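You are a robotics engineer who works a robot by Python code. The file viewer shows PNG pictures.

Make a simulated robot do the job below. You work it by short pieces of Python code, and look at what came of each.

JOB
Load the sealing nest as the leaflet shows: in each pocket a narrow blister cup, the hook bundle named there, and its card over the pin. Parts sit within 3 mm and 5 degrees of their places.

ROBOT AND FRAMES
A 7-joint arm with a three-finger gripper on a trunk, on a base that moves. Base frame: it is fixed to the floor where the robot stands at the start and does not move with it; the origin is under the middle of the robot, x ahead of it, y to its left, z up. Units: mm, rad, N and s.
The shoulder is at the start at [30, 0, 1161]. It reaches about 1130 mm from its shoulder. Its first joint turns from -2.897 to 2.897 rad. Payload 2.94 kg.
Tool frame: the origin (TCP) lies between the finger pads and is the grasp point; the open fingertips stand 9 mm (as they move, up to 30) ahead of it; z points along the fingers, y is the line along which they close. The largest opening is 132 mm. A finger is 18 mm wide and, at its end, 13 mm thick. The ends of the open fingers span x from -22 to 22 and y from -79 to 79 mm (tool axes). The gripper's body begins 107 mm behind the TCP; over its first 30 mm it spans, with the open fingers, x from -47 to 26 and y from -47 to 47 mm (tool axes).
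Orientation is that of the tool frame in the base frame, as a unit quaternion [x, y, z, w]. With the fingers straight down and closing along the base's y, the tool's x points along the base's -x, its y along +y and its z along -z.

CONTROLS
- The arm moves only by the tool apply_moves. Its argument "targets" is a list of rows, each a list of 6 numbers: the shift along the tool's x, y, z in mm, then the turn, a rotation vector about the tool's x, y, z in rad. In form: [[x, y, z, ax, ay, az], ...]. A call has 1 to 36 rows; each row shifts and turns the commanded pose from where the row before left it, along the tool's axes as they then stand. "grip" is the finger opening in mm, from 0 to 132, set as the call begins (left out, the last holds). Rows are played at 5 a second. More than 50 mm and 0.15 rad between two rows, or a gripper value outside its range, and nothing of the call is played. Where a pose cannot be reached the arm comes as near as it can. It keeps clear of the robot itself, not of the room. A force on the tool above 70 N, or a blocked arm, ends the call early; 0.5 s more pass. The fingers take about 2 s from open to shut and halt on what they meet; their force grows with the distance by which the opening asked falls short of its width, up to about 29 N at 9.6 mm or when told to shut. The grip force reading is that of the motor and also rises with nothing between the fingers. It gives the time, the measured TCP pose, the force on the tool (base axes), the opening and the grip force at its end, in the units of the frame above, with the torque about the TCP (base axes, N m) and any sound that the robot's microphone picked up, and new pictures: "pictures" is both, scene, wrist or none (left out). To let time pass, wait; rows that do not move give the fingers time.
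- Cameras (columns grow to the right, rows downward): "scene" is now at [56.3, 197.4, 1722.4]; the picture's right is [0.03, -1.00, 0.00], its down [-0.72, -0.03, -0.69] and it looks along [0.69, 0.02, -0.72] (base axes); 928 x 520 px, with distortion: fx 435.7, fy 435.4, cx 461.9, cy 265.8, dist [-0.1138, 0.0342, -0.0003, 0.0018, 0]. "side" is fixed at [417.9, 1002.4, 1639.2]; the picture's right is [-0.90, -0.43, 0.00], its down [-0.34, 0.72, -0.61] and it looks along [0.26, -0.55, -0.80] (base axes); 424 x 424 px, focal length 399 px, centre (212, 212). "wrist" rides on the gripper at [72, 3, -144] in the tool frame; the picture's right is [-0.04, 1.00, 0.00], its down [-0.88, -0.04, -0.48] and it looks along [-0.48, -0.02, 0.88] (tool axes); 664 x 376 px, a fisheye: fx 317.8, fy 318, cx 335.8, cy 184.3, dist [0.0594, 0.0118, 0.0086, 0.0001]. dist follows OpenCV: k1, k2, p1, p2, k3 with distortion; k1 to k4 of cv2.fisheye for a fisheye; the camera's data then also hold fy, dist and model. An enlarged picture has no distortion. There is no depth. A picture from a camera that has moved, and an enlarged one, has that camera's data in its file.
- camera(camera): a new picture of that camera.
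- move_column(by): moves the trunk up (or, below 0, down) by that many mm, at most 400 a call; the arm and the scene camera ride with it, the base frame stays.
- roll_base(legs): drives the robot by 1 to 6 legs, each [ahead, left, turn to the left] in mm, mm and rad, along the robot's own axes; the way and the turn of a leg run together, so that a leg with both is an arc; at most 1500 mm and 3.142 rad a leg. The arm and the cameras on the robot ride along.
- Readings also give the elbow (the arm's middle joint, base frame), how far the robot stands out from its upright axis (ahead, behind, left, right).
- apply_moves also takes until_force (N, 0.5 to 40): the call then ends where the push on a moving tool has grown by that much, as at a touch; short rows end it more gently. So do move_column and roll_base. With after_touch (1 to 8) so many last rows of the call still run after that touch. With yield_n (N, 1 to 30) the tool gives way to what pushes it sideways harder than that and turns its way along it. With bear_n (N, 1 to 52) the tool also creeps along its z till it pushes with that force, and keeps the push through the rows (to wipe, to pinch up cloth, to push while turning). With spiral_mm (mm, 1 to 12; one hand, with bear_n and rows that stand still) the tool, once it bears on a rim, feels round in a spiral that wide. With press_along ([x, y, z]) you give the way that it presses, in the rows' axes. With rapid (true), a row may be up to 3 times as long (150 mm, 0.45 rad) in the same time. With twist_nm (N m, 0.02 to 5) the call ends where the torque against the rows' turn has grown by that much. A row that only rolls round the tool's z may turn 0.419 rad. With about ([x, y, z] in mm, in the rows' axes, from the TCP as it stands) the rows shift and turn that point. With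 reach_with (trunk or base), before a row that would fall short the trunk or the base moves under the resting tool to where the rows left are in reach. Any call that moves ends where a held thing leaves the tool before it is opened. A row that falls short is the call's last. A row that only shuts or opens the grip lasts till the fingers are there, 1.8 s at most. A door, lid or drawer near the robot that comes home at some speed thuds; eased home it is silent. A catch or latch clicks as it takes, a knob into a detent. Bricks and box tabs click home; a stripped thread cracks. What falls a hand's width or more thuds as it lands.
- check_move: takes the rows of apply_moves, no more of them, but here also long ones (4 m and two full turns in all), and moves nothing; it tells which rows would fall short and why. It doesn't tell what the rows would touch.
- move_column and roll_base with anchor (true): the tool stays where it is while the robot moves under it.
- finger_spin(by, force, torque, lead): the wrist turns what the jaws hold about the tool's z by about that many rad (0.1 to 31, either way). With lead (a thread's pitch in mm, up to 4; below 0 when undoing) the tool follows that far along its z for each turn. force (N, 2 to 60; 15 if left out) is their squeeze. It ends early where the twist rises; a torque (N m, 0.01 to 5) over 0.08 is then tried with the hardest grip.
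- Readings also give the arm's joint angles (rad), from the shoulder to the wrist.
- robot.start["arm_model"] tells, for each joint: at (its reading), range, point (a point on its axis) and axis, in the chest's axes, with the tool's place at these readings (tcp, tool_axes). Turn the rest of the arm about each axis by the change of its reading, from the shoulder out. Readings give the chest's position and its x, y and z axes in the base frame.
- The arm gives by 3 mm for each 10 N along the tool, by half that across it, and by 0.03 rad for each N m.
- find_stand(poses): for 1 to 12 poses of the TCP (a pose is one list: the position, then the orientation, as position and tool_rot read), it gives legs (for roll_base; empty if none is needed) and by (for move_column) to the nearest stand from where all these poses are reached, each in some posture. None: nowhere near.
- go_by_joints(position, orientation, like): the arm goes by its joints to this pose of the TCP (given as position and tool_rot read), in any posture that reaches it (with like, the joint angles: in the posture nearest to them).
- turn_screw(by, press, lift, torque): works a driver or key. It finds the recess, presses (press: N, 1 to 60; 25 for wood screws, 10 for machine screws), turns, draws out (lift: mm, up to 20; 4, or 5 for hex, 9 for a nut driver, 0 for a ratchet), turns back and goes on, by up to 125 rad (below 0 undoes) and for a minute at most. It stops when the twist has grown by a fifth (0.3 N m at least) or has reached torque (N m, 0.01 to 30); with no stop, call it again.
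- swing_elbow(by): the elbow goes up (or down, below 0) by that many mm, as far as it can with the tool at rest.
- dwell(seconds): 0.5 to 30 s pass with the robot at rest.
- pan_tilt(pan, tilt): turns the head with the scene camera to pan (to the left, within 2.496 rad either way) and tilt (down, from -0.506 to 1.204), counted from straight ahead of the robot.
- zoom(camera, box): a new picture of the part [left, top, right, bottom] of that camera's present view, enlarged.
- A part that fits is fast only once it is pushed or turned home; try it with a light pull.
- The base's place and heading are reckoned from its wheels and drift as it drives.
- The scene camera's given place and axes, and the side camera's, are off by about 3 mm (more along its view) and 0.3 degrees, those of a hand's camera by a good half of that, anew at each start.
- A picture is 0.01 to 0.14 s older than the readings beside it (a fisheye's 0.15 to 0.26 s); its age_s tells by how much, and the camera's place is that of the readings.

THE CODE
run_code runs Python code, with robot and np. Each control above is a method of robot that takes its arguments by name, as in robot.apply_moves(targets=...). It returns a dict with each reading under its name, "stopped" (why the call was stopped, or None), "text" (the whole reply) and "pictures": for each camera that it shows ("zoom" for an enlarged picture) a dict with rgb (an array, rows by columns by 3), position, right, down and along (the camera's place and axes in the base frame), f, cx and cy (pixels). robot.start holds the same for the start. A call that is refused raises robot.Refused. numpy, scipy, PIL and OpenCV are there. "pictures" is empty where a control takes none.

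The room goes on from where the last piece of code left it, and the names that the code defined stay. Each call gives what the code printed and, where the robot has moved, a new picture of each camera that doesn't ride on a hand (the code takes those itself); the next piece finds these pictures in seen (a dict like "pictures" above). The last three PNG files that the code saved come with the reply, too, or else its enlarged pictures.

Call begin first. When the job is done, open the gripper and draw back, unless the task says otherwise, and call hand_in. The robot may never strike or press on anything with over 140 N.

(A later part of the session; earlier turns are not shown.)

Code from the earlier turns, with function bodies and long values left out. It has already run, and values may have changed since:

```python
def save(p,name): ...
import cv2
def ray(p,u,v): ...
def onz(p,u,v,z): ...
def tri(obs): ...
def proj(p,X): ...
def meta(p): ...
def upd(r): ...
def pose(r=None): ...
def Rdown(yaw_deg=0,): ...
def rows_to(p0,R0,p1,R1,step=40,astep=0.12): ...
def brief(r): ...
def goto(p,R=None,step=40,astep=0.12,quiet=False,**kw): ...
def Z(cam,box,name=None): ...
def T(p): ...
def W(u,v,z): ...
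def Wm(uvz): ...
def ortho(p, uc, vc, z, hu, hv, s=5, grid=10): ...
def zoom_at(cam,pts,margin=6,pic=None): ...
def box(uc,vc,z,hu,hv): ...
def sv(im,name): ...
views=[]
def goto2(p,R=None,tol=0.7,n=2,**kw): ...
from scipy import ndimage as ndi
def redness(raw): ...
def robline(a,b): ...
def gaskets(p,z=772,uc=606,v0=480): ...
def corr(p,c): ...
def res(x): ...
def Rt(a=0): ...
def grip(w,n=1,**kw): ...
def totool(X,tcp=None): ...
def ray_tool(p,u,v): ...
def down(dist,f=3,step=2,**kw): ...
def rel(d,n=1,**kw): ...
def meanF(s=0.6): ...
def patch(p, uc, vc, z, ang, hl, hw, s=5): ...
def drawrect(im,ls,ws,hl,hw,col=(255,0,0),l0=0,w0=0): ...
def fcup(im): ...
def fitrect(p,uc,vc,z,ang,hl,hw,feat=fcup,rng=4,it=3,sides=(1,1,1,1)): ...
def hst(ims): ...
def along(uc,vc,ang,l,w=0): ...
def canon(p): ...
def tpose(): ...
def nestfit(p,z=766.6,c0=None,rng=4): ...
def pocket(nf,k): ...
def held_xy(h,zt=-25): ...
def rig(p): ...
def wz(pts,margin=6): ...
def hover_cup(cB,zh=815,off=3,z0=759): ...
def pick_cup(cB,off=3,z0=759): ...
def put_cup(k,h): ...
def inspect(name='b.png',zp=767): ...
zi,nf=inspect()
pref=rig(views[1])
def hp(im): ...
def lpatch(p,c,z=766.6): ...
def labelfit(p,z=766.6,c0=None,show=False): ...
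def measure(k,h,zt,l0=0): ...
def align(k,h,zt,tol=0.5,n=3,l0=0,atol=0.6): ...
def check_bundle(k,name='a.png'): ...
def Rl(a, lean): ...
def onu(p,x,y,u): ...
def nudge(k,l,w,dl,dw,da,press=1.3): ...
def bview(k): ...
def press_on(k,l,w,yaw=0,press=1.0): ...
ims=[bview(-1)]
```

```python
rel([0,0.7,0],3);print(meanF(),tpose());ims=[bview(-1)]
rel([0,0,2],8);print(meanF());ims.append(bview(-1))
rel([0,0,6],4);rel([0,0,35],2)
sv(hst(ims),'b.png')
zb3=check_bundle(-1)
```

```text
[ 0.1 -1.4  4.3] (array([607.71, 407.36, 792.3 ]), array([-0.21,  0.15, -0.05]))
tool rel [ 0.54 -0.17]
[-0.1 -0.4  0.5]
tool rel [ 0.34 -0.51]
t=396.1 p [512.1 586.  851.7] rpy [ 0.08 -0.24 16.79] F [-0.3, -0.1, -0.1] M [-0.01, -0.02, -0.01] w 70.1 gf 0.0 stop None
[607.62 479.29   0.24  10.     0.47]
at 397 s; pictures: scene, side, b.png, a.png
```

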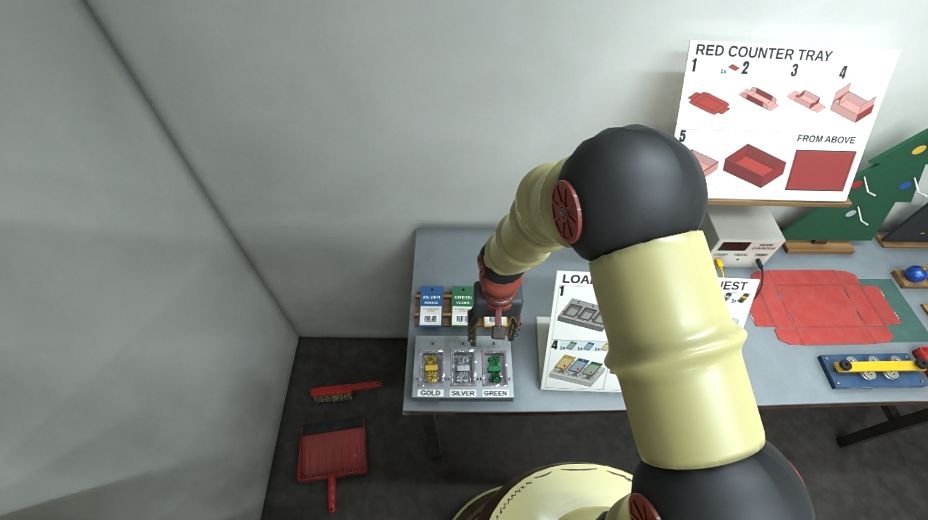

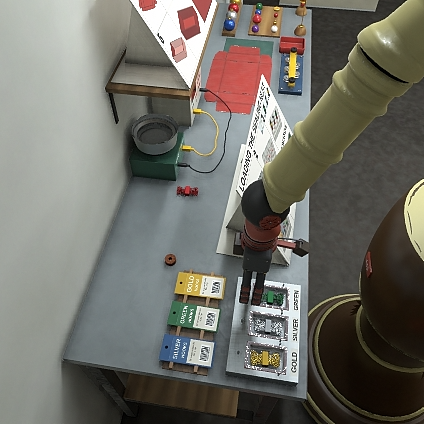

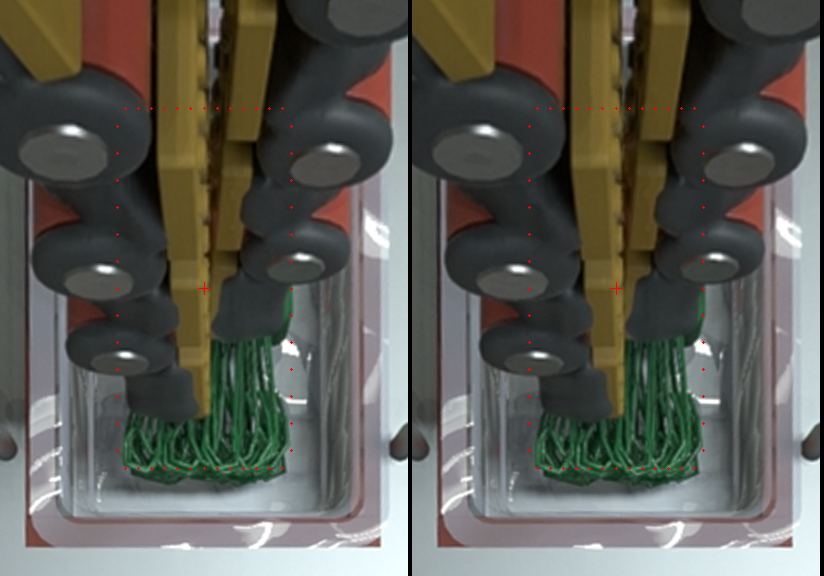

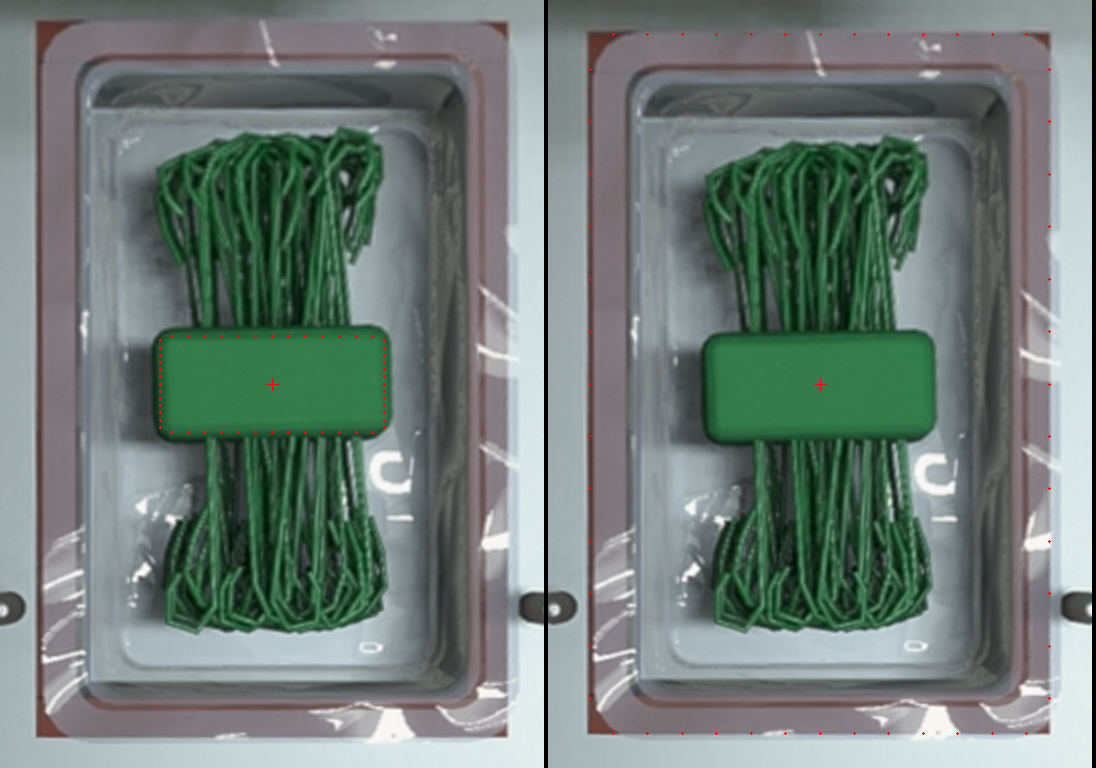

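```python
goto(W(620,551,850),Rt(0))
press_on(1,1.7,0.5,yaw=1.7,press=1.3)
ims=[bview(1)]
R=pose()[1];d=R.inv().apply(W(-1.5,-0.5,0))/5;rv=R.inv().apply([0,0,np.radians(-3.3)])/5
upd(robot.apply_moves(targets=[[float(x) for x in np.r_[d,rv]]]*5));print(meanF(),tpose());ims.append(bview(1))
rel([0,0,2.4],8);print(meanF());ims.append(bview(1))
rel([0,0,6],4);rel([0,0,35],2)
sv(hst(ims),'b.png')
zb1=check_bundle(1)
```

```text
t=398.7 p [437.8 703.9 848. ] rpy [ 0.02  0.11 16.68] F [0.3, -0.2, 0.3] M [0.02, -0.01, 0.0] w 70.1 gf 0.0 stop None
t=401.7 p [437.  705.1 848.5] rpy [ 0.32 -0.16 16.55] F [0.4, 0.0, 0.3] M [0.02, -0.01, -0.01] w 0.0 gf 24.0 stop None
t=402.7 p [425.  702.5 812.2] rpy [-0.32  0.17 17.94] F [-0.5, 0.8, 0.1] M [-0.01, -0.03, 0.0] w 0.0 gf 24.1 stop None
t=403.7 p [427.5 704.6 801.7] rpy [ 0.06  0.34 18.53] F [0.3, 0.1, -0.1] M [0.0, 0.02, -0.02] w 0.0 gf 24.1 stop None
nest [609.18 478.68   0.09  10.    -0.81] err [-0.7  -0.88] ang -0.14 [611.07 553.07 801.8 ] [0.06 0.34 1.93]
nest [608.58 478.5    0.08  10.     0.11] err [-0.49  0.27] ang -0.15 [610.26 551.75 803.7 ] [0.06 0.34 1.93]
t=408.6 p [425.2 703.1 792.4] rpy [ 0.06  0.34 18.53] F [0.9, -0.2, 0.0] M [-0.01, 0.0, 0.02] w 0.0 gf 24.1 stop stopped in row 15: the force on the tool changed by as much as was asked; the commanded pose now lies on the row's line, as far along as the tool got
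[1.1 0.4 0.7] (array([608.25, 552.35, 792.6 ]), array([0.06, 0.34, 1.93]))
[-1.4  0.   1.6]
tool rel [0.84 0.28]
[1.5 0.3 3. ] (array([607.28, 551.91, 793.6 ]), array([ 0.02,  0.11, -1.31]))
tool rel [-0.52  0.16]
[ 0.8 -0.9 -0.5]
tool rel [-0.84 -0.26]
t=417.9 p [475.  716.6 850.9] rpy [-0.02 -0.11 16.68] F [0.8, 0.2, -0.1] M [0.0, 0.01, -0.01] w 69.6 gf 0.0 stop None
[609.01 478.48   0.13  10.    -0.5 ]
at 418 s; pictures: scene, side, b.png, a.png
```

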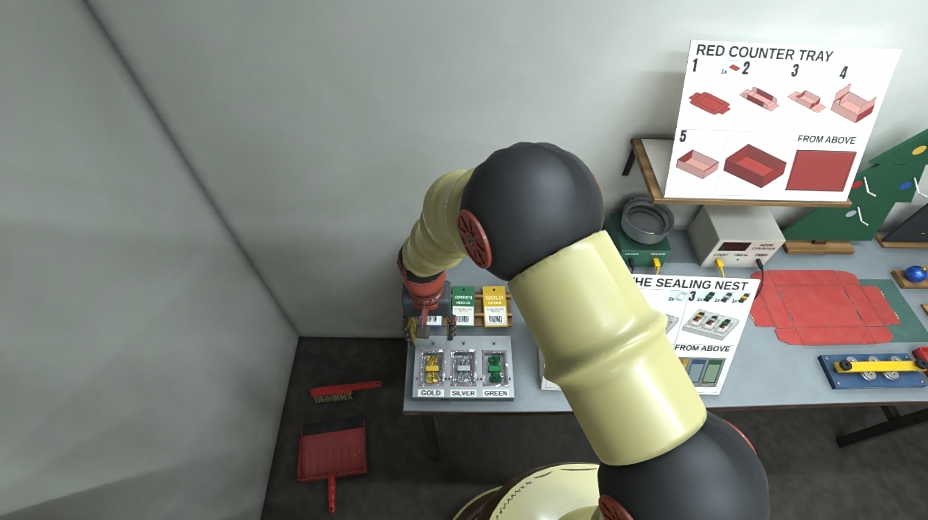

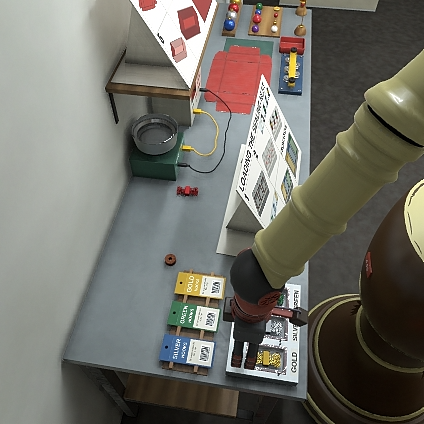

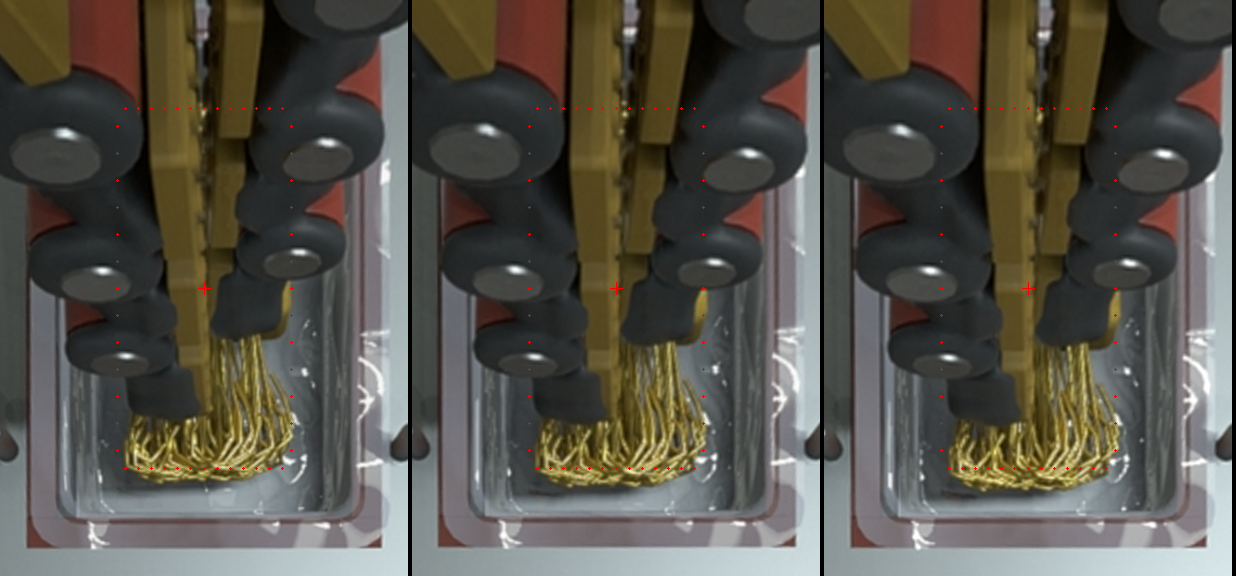

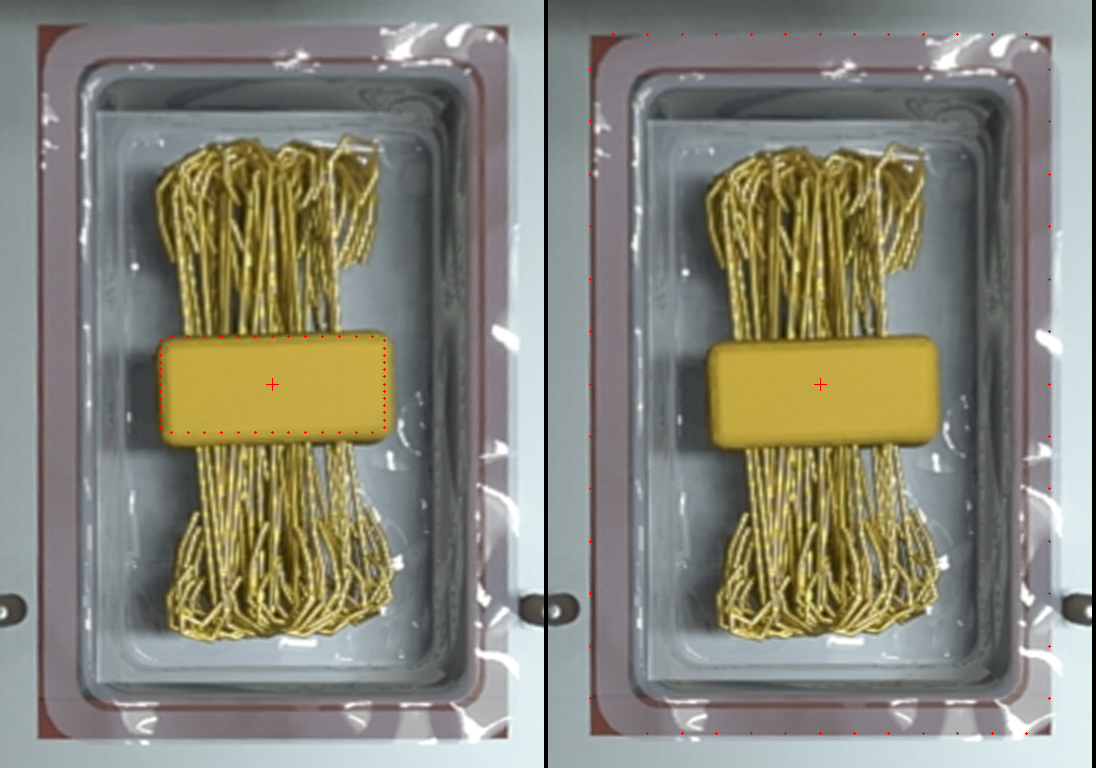

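```python
goto(W(720,480,860),Rt(0),grip=110)
upd(robot.dwell(seconds=0.5))
d1=wz(box(775,480,755,62,112));e1=wz(box(630,480,770,60,100))
goto(W(850,480,860),Rt(0))
upd(robot.dwell(seconds=0.5))
d2=wz(box(775,480,755,62,112));e2=wz(box(630,480,770,60,100))
sv(ortho(d1,775,480,755,72,125,4.5)[0],'a.png');sv(ortho(d2,775,480,755,72,125,4.5)[0],'b.png')
sv(hst([e1['rgb'],e2['rgb']]),'c.png')
```

```text
t=420.0 p [553.7 666.4 860.2] rpy [-0.02 -0.11 16.68] F [-0.2, 0.4, 0.1] M [-0.02, -0.02, 0.01] w 109.5 gf 0.2 stop None
t=421.8 p [677.2 700.9 860.9] rpy [ 0.37  0.18 16.8 ] F [0.1, 0.4, 0.0] M [-0.01, -0.01, 0.02] w 109.5 gf 0.0 stop None
at 422 s; pictures: scene, side, a.png, b.png, c.png
```

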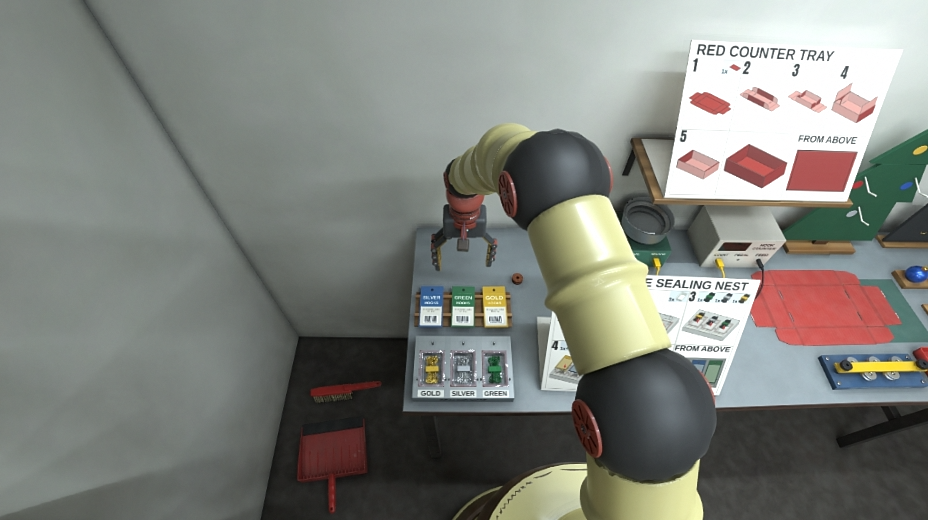

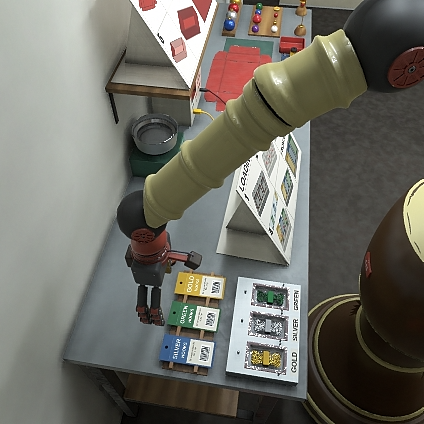

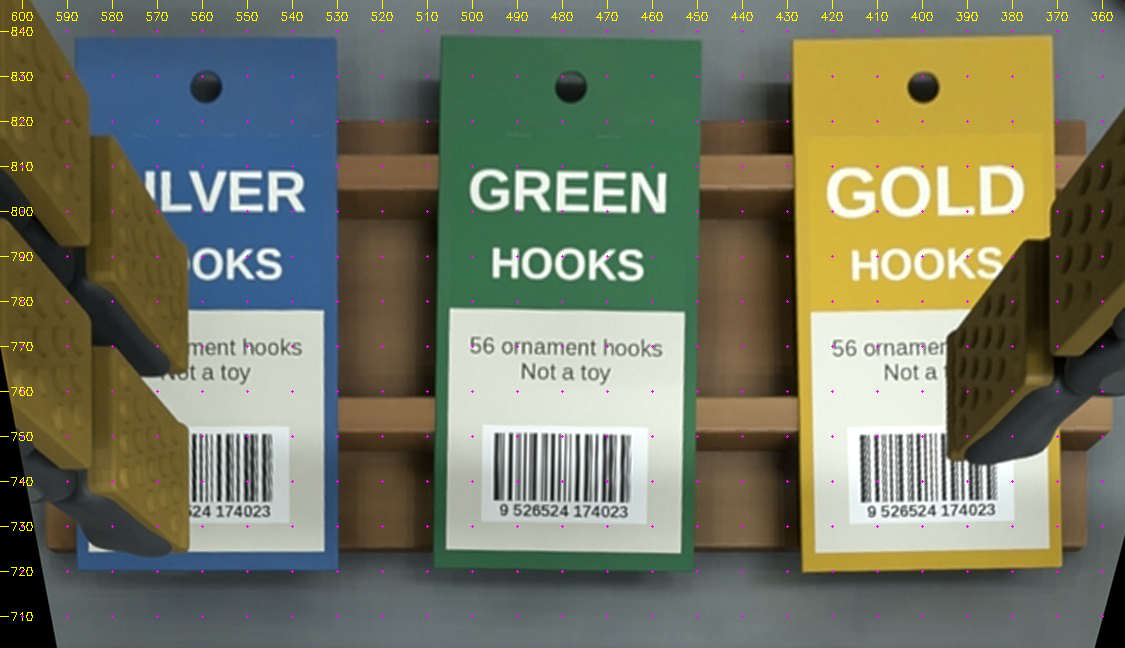

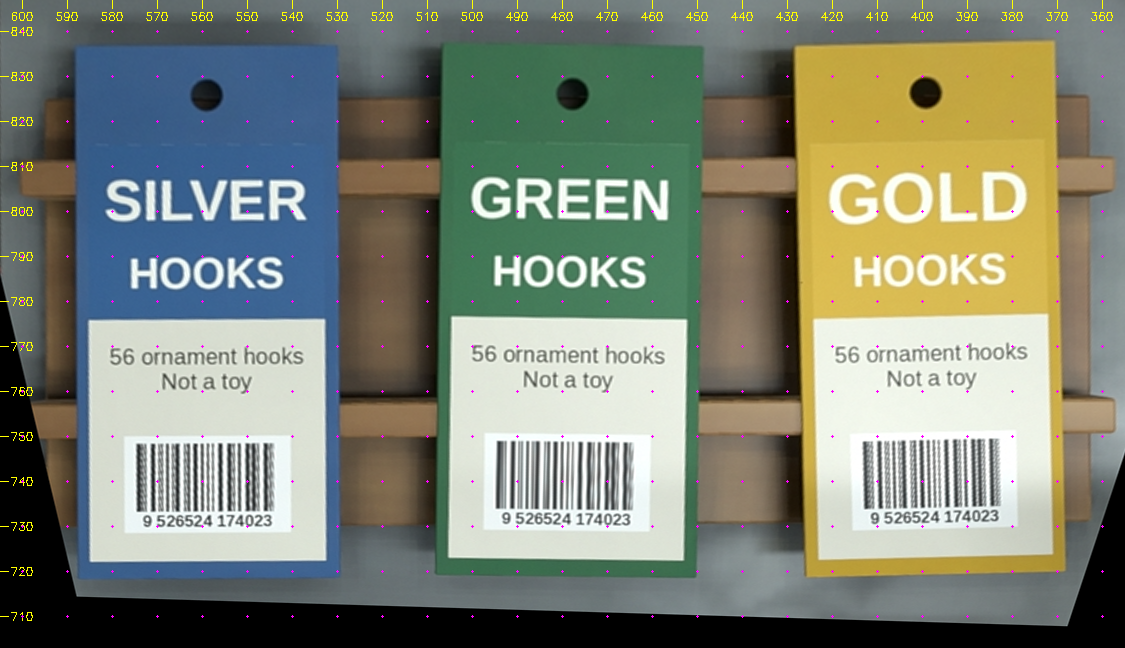

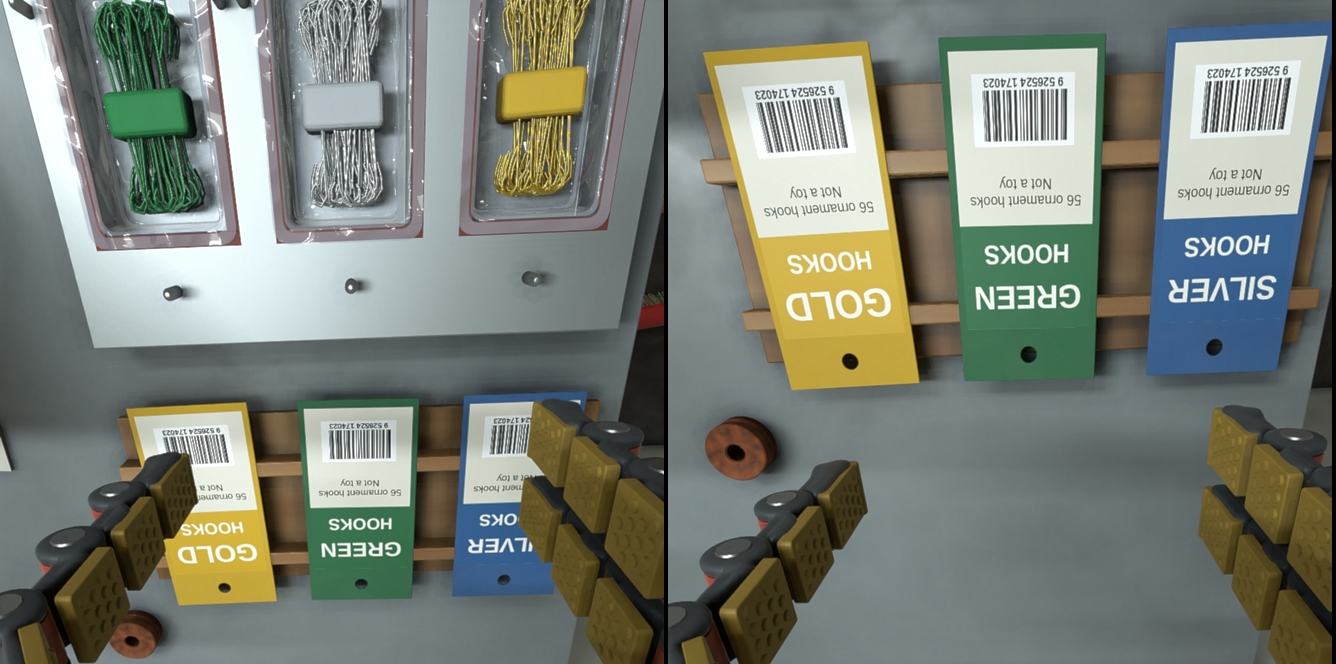

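```python
ims=[]
for p in (pref,zi,rig(views[7])):
    nf=nestfit(p);u,v=along(*nf[:3],60,0)
    im,ls,ws=patch(p,u,v,766.6,nf[2],14,10,16);ims.append(drawrect(im,ls,ws,2.5,2.5));print(T(p['position'])-[u,v,766.6])
nf=nestfit(e1);print(nf);u,v=along(*nf[:3],60,0);im,ls,ws=patch(e1,u,v,766.6,nf[2],14,10,16);ims.append(drawrect(im,ls,ws,2.5,2.5));print(T(e1['position'])-[u,v,766.6])
sv(hst(ims),'a.png')
def fcard(im):
    f=im.astype(float);r,g,b=f[...,0],f[...,1],f[...,2];s=f.sum(2)+30
    return 300*np.maximum(np.maximum((b-r)/s,(g-r)/s),(g-b)/s-0.08).clip(0,0.2)
grip(44)
goto(W(781,560,830),Rt(0))
goto2(W(781,560,798),Rt(0),step=10,n=1,tol=1.2)
upd(robot.dwell(seconds=0.5))
r=down(16,2.5,0.7);print(meanF(),tpose())
d3=wz(box(778,559,757,62,35));save(d3,'b.png')
rel([0,0,2],4);rel([0,0,8],2)
```

```text
[-140.8     1.54  214.9 ]
[-91.42   1.38 256.37]
[-92.76  60.89 235.2 ]
[609.4  478.7    0.1   26.32]
[-22.17   2.31 235.9 ]
t=423.7 p [677.5 701.2 860.2] rpy [ 0.24  0.08 16.8 ] F [0.6, 0.9, 0.0] M [-0.01, 0.0, -0.02] w 44.0 gf 0.1 stop None
t=424.8 p [587.8 761.7 830.2] rpy [-0.24 -0.08 16.1 ] F [0.2, -0.2, 1.2] M [0.01, -0.02, 0.02] w 44.0 gf 0.0 stop None
t=426.5 p [590.3 759.5 798.9] rpy [-0.24 -0.08 16.68] F [0.5, 0.1, -0.2] M [0.01, -0.05, -0.02] w 44.0 gf 0.1 stop None
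t=431.4 p [588.  758.3 788.9] rpy [-0.24 -0.08 16.68] F [0.0, 0.6, 1.6] M [0.0, -0.03, -0.03] w 44.0 gf 0.0 stop stopped in row 20: the force on the tool changed by as much as was asked; the commanded pose now lies on the row's line, as far along as the tool got
[0.4 0.3 0.9] (array([780.13, 558.71, 788.9 ]), array([-0.24, -0.08,  0.08]))
at 434 s; pictures: scene, side, a.png, b.png
```

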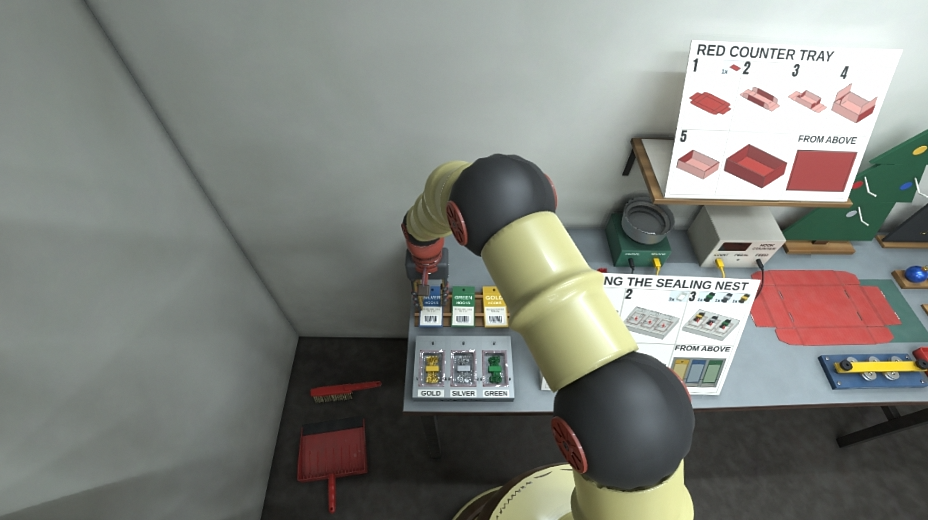

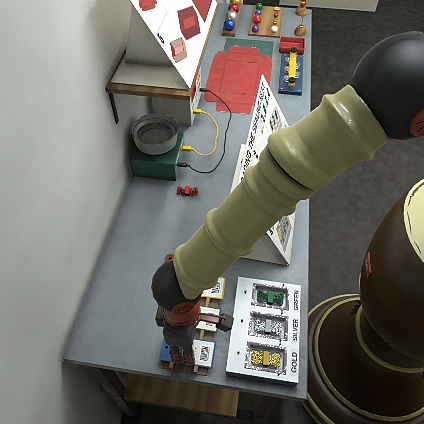

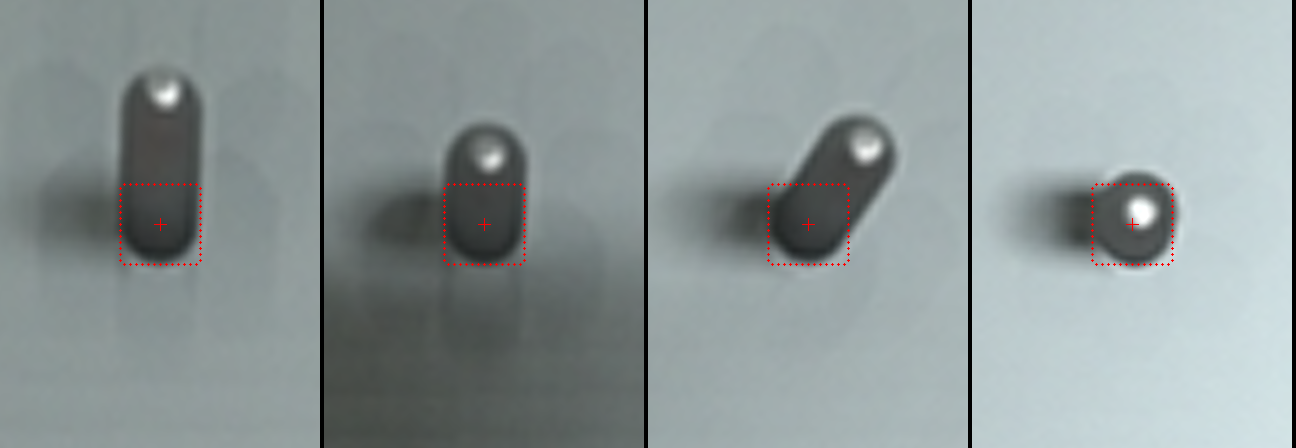

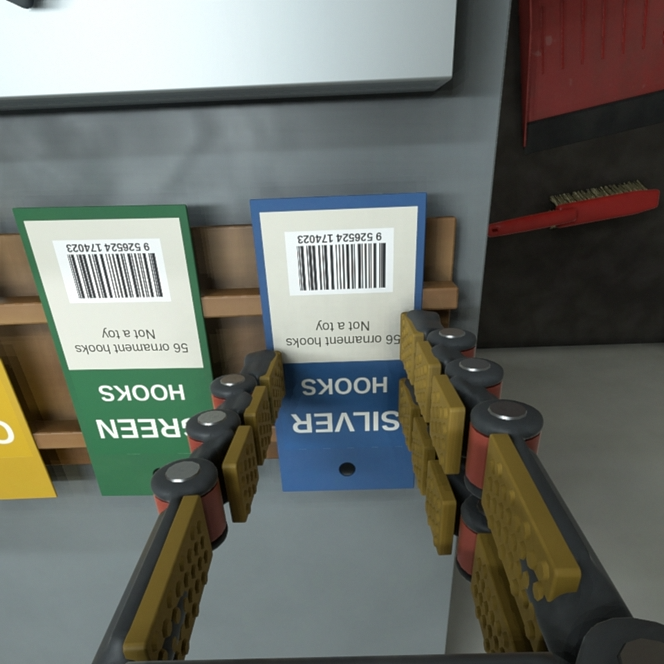

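```python
def cardfit(pc,zt,l0=-2.5,w0=-1,hue=None):
    s=6;im,ls,ws=patch(pc,0,0,zt,0,72,45,s)
    f=ndi.gaussian_filter(im.astype(float),(1,1,0))
    def il(l): return int(round((ls[0]-l)*s))
    def iw(w): return int(round((ws[0]-w)*s))
    def edge(prof,xs,c,rng=3.5):
        g=np.linalg.norm(np.gradient(prof,axis=0),axis=1);m=np.abs(xs-c)<rng;i=np.nonzero(m)[0][np.argmax(g[m])]
        d=g[i-1]-2*g[i]+g[i+1];return xs[i]+np.clip(0.5*(g[i-1]-g[i+1])/d,-1,1)*(xs[1]-xs[0])
    # white print panel: its near edge, far edge and sides are sharp
    lum=f.min(2);sub=lum[il(l0+4):il(l0-60),iw(w0+33):iw(w0-33)]
    thr=0.5*(np.percentile(lum[il(l0-14):il(l0-24),iw(w0+20):iw(w0-20)],60)+np.median(lum[il(l0+44):il(l0+38),iw(w0+20):iw(w0-20)]))
    def cross(prof,xs,start,sg):
        i=int(round((xs[0]-start)*s))
        while 0<i<len(xs)-1 and prof[i]>thr: i+=sg
        return xs[i]+(xs[i-sg]-xs[i])*(thr-prof[i])/(prof[i-sg]-prof[i])
    wv=np.arange(-20,21,5.)+w0
    near=[cross(lum[:,iw(w)-3:iw(w)+4].mean(1),ls,l0-51.5,1) for w in wv]
    pn=np.polyfit(wv,near,1)
    lv=np.arange(-50,-33,3.)+l0
    lef=[cross(lum[il(l)-3:il(l)+4].mean(0),ws,w0+22.5,-1) for l in lv];rig_=[cross(lum[il(l)-3:il(l)+4].mean(0),ws,w0-22.5,1) for l in lv]
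    wmid=(np.mean(lef)+np.mean(rig_))/2;pw=np.mean(lef)-np.mean(rig_)
    # hole
    a,b,c_,d=il(l0+55),il(l0+41),iw(w0+8),iw(w0-8);reg=f[a:b,c_:d];bg=np.median(np.r_[reg[:,:5].reshape(-1,3),reg[:,-5:].reshape(-1,3)],0)
    dd=np.linalg.norm(reg-bg,axis=2);m=dd>0.45*np.percentile(dd,90);m=ndi.binary_fill_holes(m);lab,n=ndi.label(m);m=lab==(1+np.argmax(ndi.sum(m,lab,range(1,n+1))))
    ys,xs=np.nonzero(m);hole=np.array([ls[a+ys].mean(),ws[c_+xs].mean()]);dia=2*np.sqrt(m.sum()/np.pi)/s
    ang=np.degrees(np.arctan2(hole[1]-wmid,hole[0]-lv.mean()))
    out=dict(near=np.polyval(pn,wmid),nang=-np.degrees(pn[0]),wmid=wmid,pw=pw,hole=hole,dia=dia,ang=ang,D=hole[0]-np.polyval(pn,wmid))
    print({k:np.round(v,2).tolist() for k,v in out.items()})
    im=drawrect(im,ls,ws,22,29,w0=-1);cv2.circle(im,(iw(hole[1]),il(hole[0])),int(dia*s/2),(255,0,0),1)
    return out,im
o3,im3=cardfit(canon(d3),-30,l0=-2.5,w0=0)
grip(66)
upd(robot.dwell(seconds=0.5))
d4=wz(box(778,559,757,62,35));zt=758.9-pose()[0][2];print(zt,tpose())
o4,im4=cardfit(canon(d4),zt,l0=-2.5,w0=0)
sv(hst([im3,im4]),'a.png')
```

```text
{'near': -58.06, 'nang': -0.04, 'wmid': 0.02, 'pw': 51.76, 'hole': [43.77, 0.02], 'dia': 7.08, 'ang': 0.0, 'D': 101.84}
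t=435.0 p [587.9 758.  798.5] rpy [-0.34  0.05 16.68] F [0.1, 0.0, 0.9] M [0.0, 0.0, -0.02] w 65.9 gf 0.1 stop None
-39.60000000000002 (array([779.95, 558.45, 798.5 ]), array([-0.34,  0.05,  0.08]))
{'near': -57.43, 'nang': -0.04, 'wmid': 0.08, 'pw': 51.6, 'hole': [44.29, 0.05], 'dia': 7.05, 'ang': -0.02, 'D': 101.72}
at 436 s; pictures: scene, side, a.png
```

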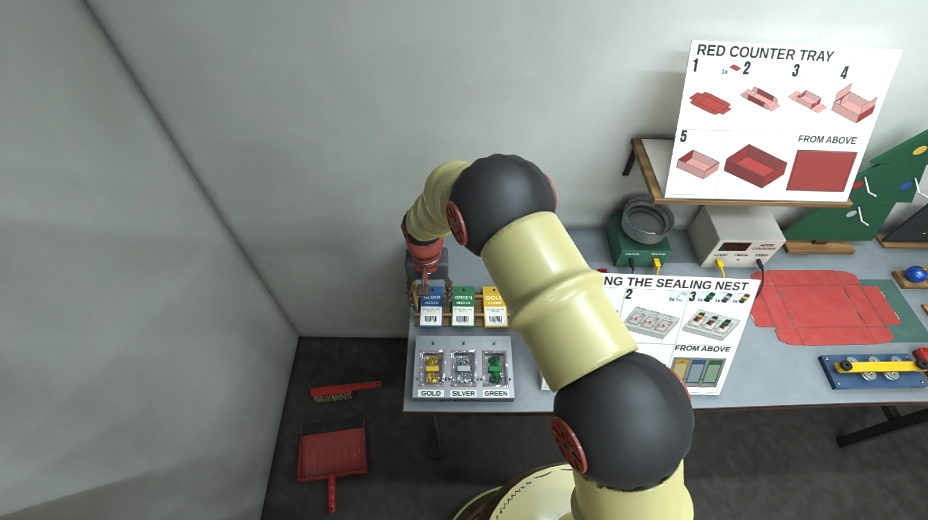

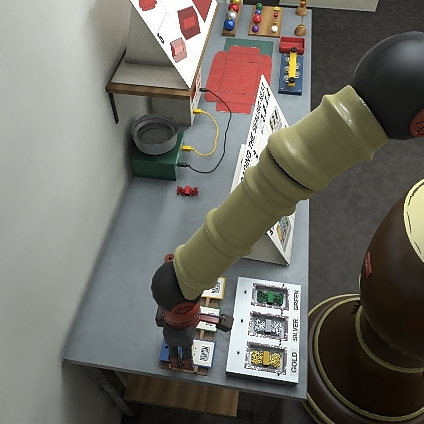

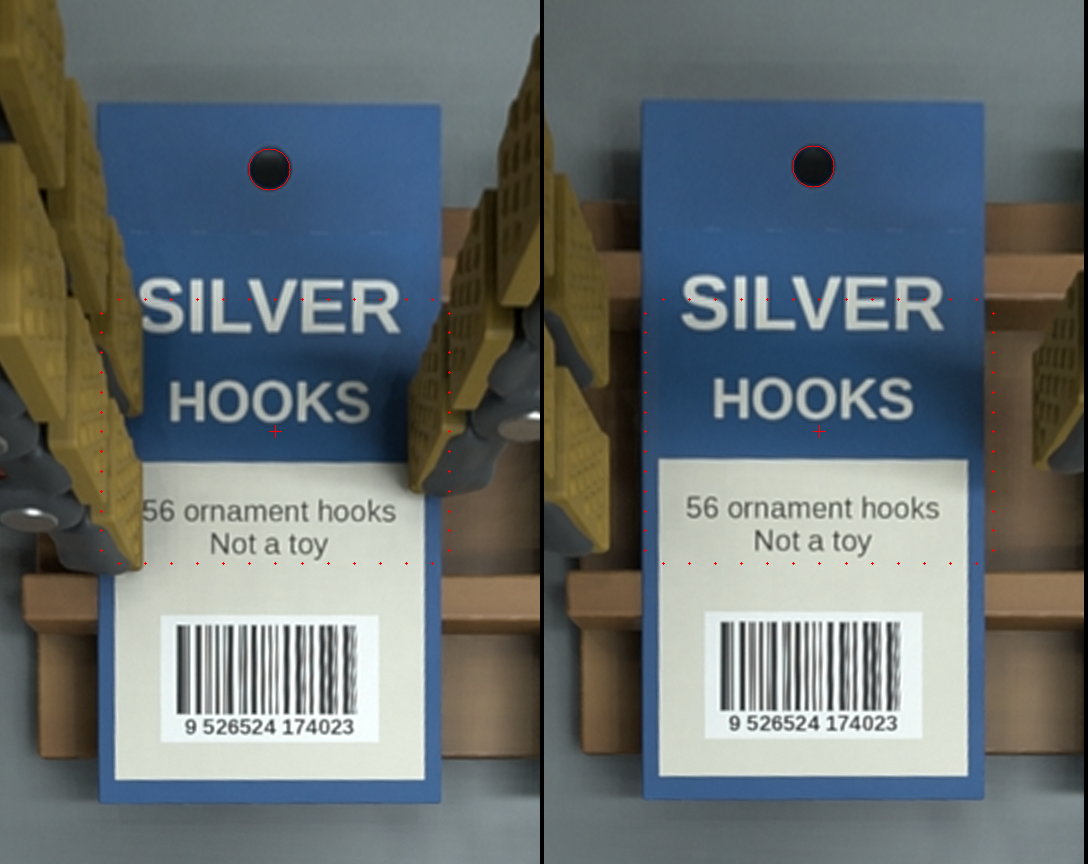

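```python
def card_look(vc):
    upd(robot.dwell(seconds=0.5))
    d=wz(box(778,vc,757,62,35));zt=758.9-pose()[0][2]
    o,im=cardfit(canon(d),zt,l0=-2.5,w0=-0.5);return o,im
def card_align(vc,near=-59.2,n=3,tol=0.45):
    for i in range(n+1):
        o,im=card_look(vc)
        wc=o['wmid']+(o['hole'][1]-o['wmid'])*43/88.
        dl=o['near']-near;dw=wc+1.0;da=o['ang']
        print('   need',round(dl,2),round(dw,2),round(da,2),*tpose())
        if (abs(dl)<tol and abs(dw)<0.7 and abs(da)<0.5) or i==n: break
        upd(robot.apply_moves(targets=[[float(-dl),float(dw),0,0,0,float(-np.radians(da if abs(da)>0.25 else 0))]]))
    return o,im
down(7,2.5,1.0)
o,im=card_align(559)
r=down(pose()[0][2]-783.9,2.5,0.7);print(meanF())
o,im2=card_look(559);print(tpose())
sv(hst([im,im2]),'a.png')
```

```text
t=437.2 p [587.7 759.2 791.5] rpy [-0.45  0.07 16.68] F [-0.6, -0.1, 0.0] M [-0.01, 0.02, -0.03] w 65.9 gf 0.1 stop None
{'near': -57.92, 'nang': -0.01, 'wmid': -0.24, 'pw': 51.25, 'hole': [43.09, -0.27], 'dia': 6.99, 'ang': -0.02, 'D': 101.01}
   need 1.28 0.75 -0.02 [780.82 558.92 790.5 ] [-0.32  0.16  0.31]
{'near': -58.93, 'nang': -0.02, 'wmid': -0.27, 'pw': 51.53, 'hole': [42.65, -0.34], 'dia': 7.05, 'ang': -0.05, 'D': 101.57}
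   need 0.27 0.7 -0.05 [782.48 559.58 791.4 ] [-0.32  0.16  0.31]
t=441.0 p [589.8 759.8 783.3] rpy [-0.32  0.16 16.91] F [0.3, -1.2, -0.4] M [0.01, -0.01, 0.01] w 65.9 gf 0.1 stop None
[-0.7  0.2  0.2]
{'near': -59.05, 'nang': -0.03, 'wmid': -0.63, 'pw': 51.47, 'hole': [42.38, -0.68], 'dia': 7.02, 'ang': -0.04, 'D': 101.43}
(array([782.28, 559.63, 783.4 ]), array([-0.32,  0.16,  0.31]))
at 442 s; pictures: scene, side, a.png
```

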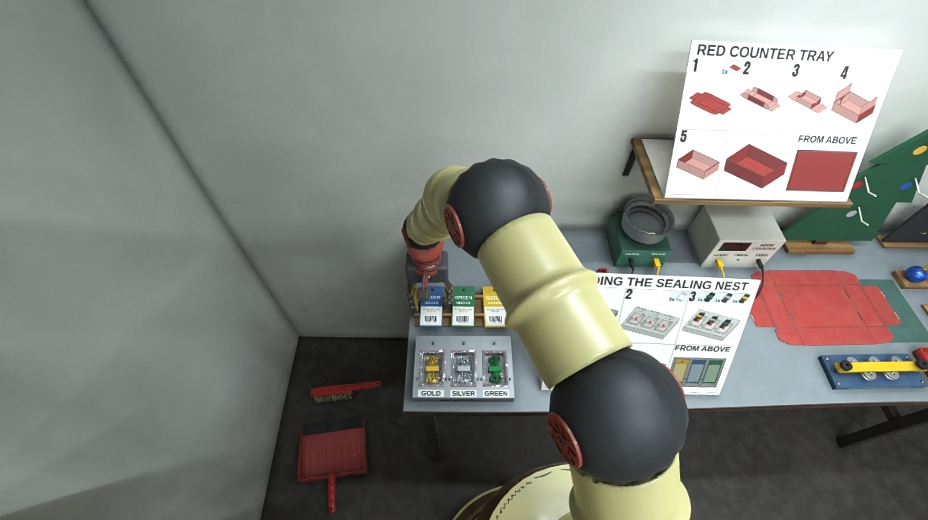

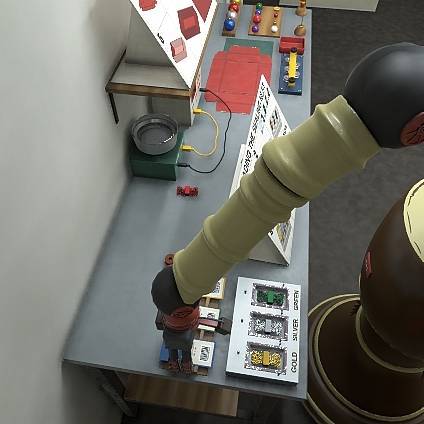

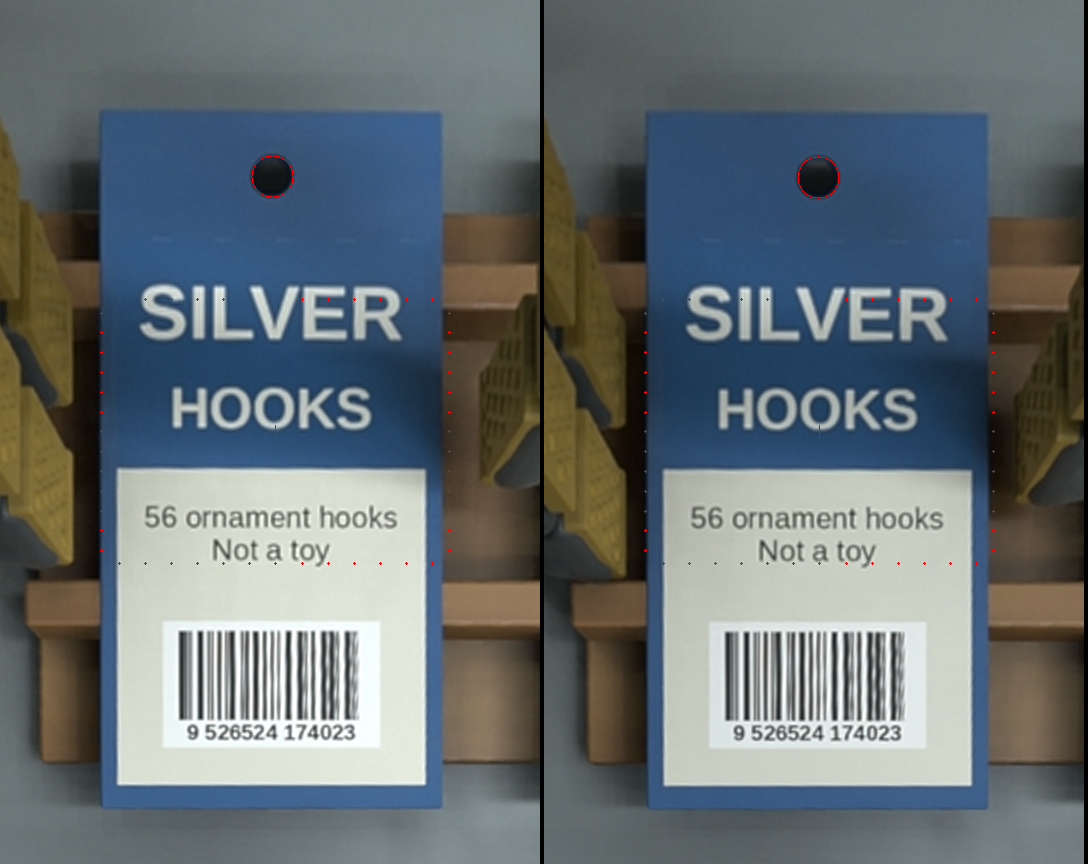

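```python
def card_grip(vc):
    grip(60.5,2);grip(53.5,4)
    zg=pose()[0][2]
    r=rel([0,0,8],5,until_force=4);brief(r)
    assert r['stopped'] is None
    r=rel([0,0,30],3);brief(r)
    upd(robot.dwell(seconds=0.5))
    p=T(pose()[0]);d=wz(box(p[0]-3,p[1],p[2]-25,62,35))
    o,im=cardfit(canon(d),-24.8,l0=-3.5,w0=-1)
    sv(hst([d['rgb'],im]),'a.png');return o,d
oS,dS=card_grip(559)
pp=T(pose()[0]);z=zoom_at('side',box(pp[0],pp[1],pp[2]-25,75,45));save(z,'b.png')
```

```text
t=443.7 p [589.5 760.2 783.4] rpy [ 0.05  0.34 16.68] F [-0.9, -0.3, -0.3] M [0.01, 0.01, 0.01] w 60.7 gf 0.0 stop None
t=444.8 p [589.7 760.  783.4] rpy [-0.1   0.13 16.8 ] F [0.1, 0.0, -0.5] M [0.0, 0.01, -0.02] w 57.8 gf 11.3 stop None
t=446.3 p [589.2 759.6 790.2] rpy [-0.1   0.13 16.8 ] F [-0.3, 0.2, 0.2] M [-0.01, 0.02, 0.0] w 57.8 gf 11.3 stop None
t=447.4 p [588.5 760.5 821.4] rpy [-0.1   0.13 16.8 ] F [-0.2, 0.4, -0.4] M [-0.02, -0.03, -0.01] w 57.8 gf 12.0 stop None
{'near': -59.03, 'nang': 0.14, 'wmid': -1.23, 'pw': 51.56, 'hole': [42.64, -1.0], 'dia': 6.96, 'ang': 0.15, 'D': 101.67}
at 448 s; pictures: scene, side, a.png, b.png
```

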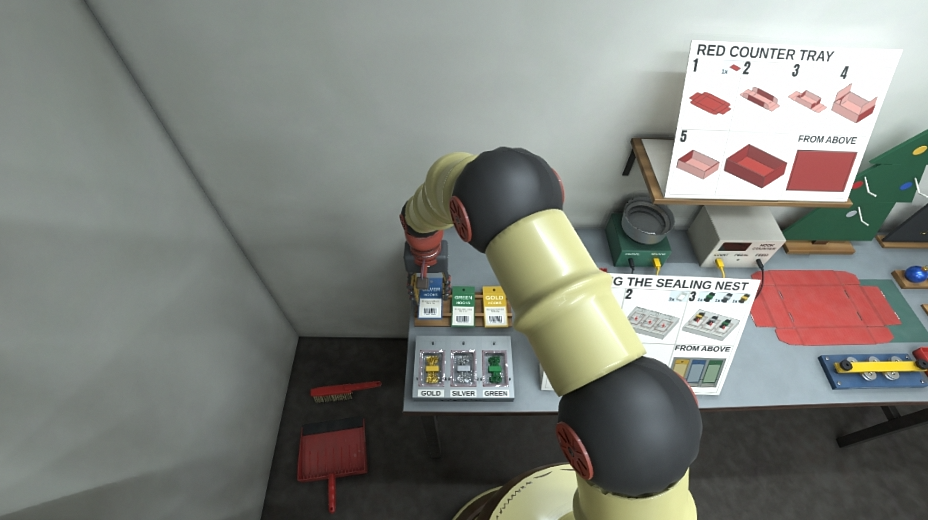

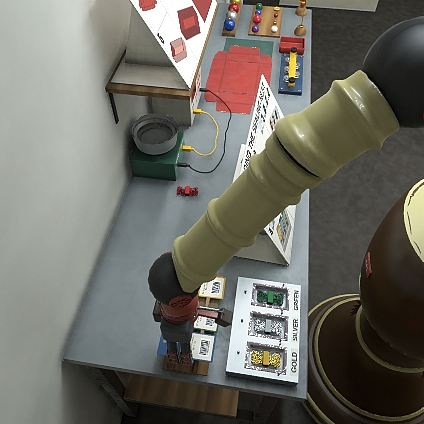

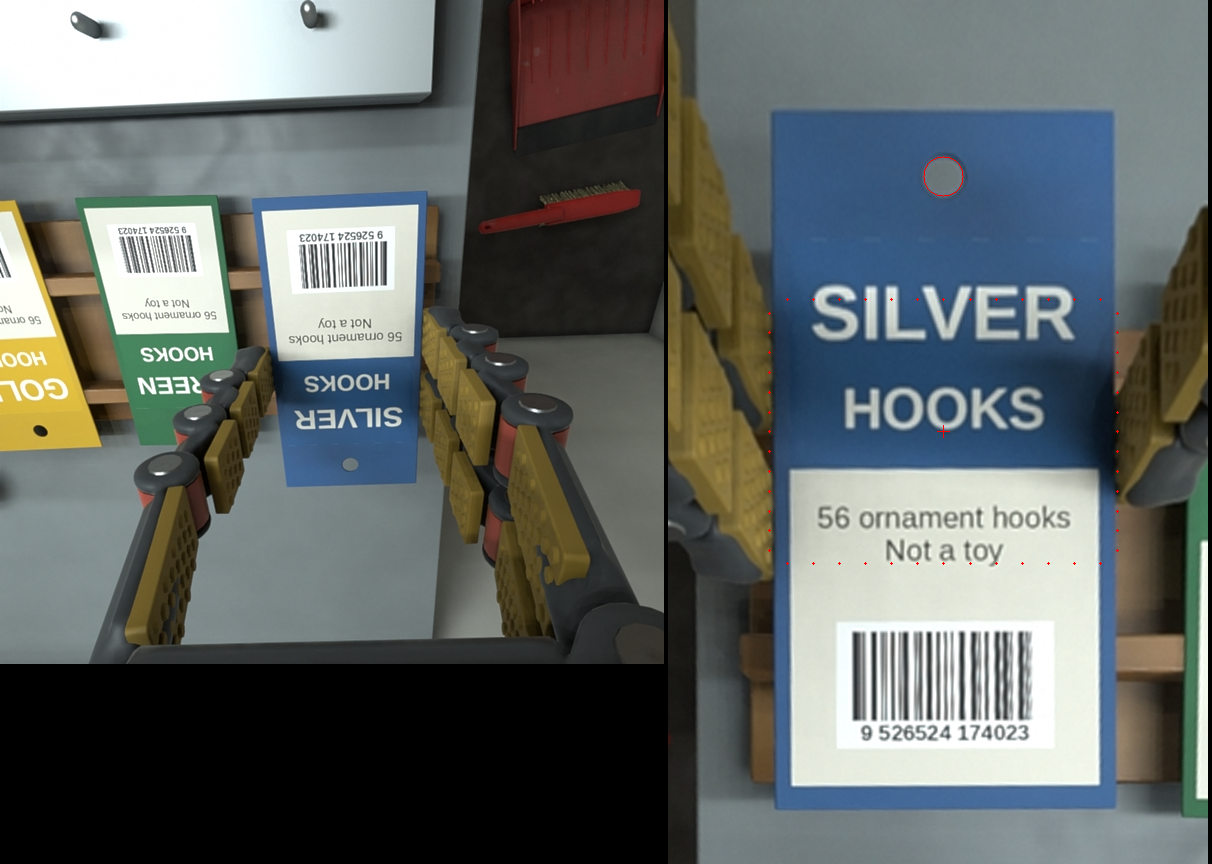

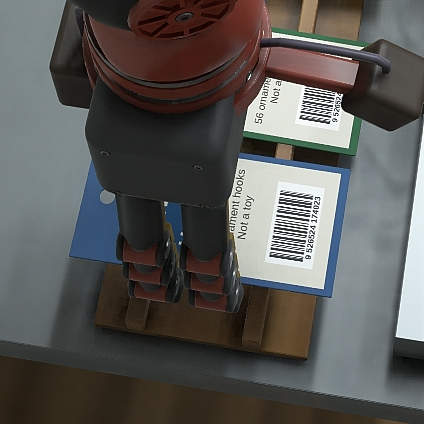

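```python
def card_hover(k,o):
    h=np.array([o['hole'][0],o['hole'][1],o['ang']])
    p=T(pose()[0]);goto(W(p[0],p[1],850),Rt(0),step=15)
    goto(W(668-h[0],479.0+72*k-h[1],850),Rt(0),step=20)
    goto(W(668-h[0],479.0+72*k-h[1],813),Rt(0),step=8)
    z,e=align(k,h,-24.8,l0=60,tol=0.35,n=4,atol=0.35)
    return h,z
hS,z=card_hover(0,oS)
o,im=cardfit(canon(z),-24.8,l0=-3.5,w0=-1)
sv(hst([z['rgb'],im]),'a.png')
z=zoom_at('side',box(625,480,780,70,50));save(z,'b.png')
```

```text
t=448.8 p [588.5 759.7 849. ] rpy [-0.08  0.24 16.79] F [-0.3, 0.2, 0.0] M [0.05, -0.02, -0.01] w 57.8 gf 12.1 stop None
t=451.2 p [463.4 639.1 848.8] rpy [-0.11  0.02 16.21] F [-0.7, 0.0, -0.1] M [-0.04, -0.01, 0.03] w 57.8 gf 11.7 stop None
t=452.5 p [461.7 639.8 812.9] rpy [ 0.39 -0.52 16.79] F [-0.5, -0.2, -0.6] M [0.01, 0.01, -0.01] w 57.8 gf 12.0 stop None
nest [608.54 479.5    0.2   15.     0.15] err [ 0.56 -0.77] ang -0.14 [625.12 481.17 813.2 ] [ 0.39 -0.52  0.19]
nest [607.34 479.     0.2   15.    -0.64] err [0.58 0.35] ang -0.15 [623.9  479.54 812.  ] [ 0.39 -0.52  0.19]
nest [607.74 479.59   0.19  15.    -0.4 ] err [-0.31 -0.56] ang -0.15 [625.18 481.04 812.8 ] [ 0.39 -0.52  0.19]
nest [608.52 478.76   0.19  15.    -0.84] err [-0.04  0.75] ang -0.15 [625.7  478.91 811.6 ] [ 0.39 -0.52  0.19]
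nest [608.79 479.46   0.19  15.    -0.28] err [-0.04 -0.15] ang -0.15 [625.96 480.5  813.  ] [ 0.39 -0.52  0.19]
{'near': -59.01, 'nang': 0.16, 'wmid': -1.2, 'pw': 51.56, 'hole': [42.79, -1.01], 'dia': 7.37, 'ang': 0.12, 'D': 101.8}
at 457 s; pictures: scene, side, a.png, b.png
```

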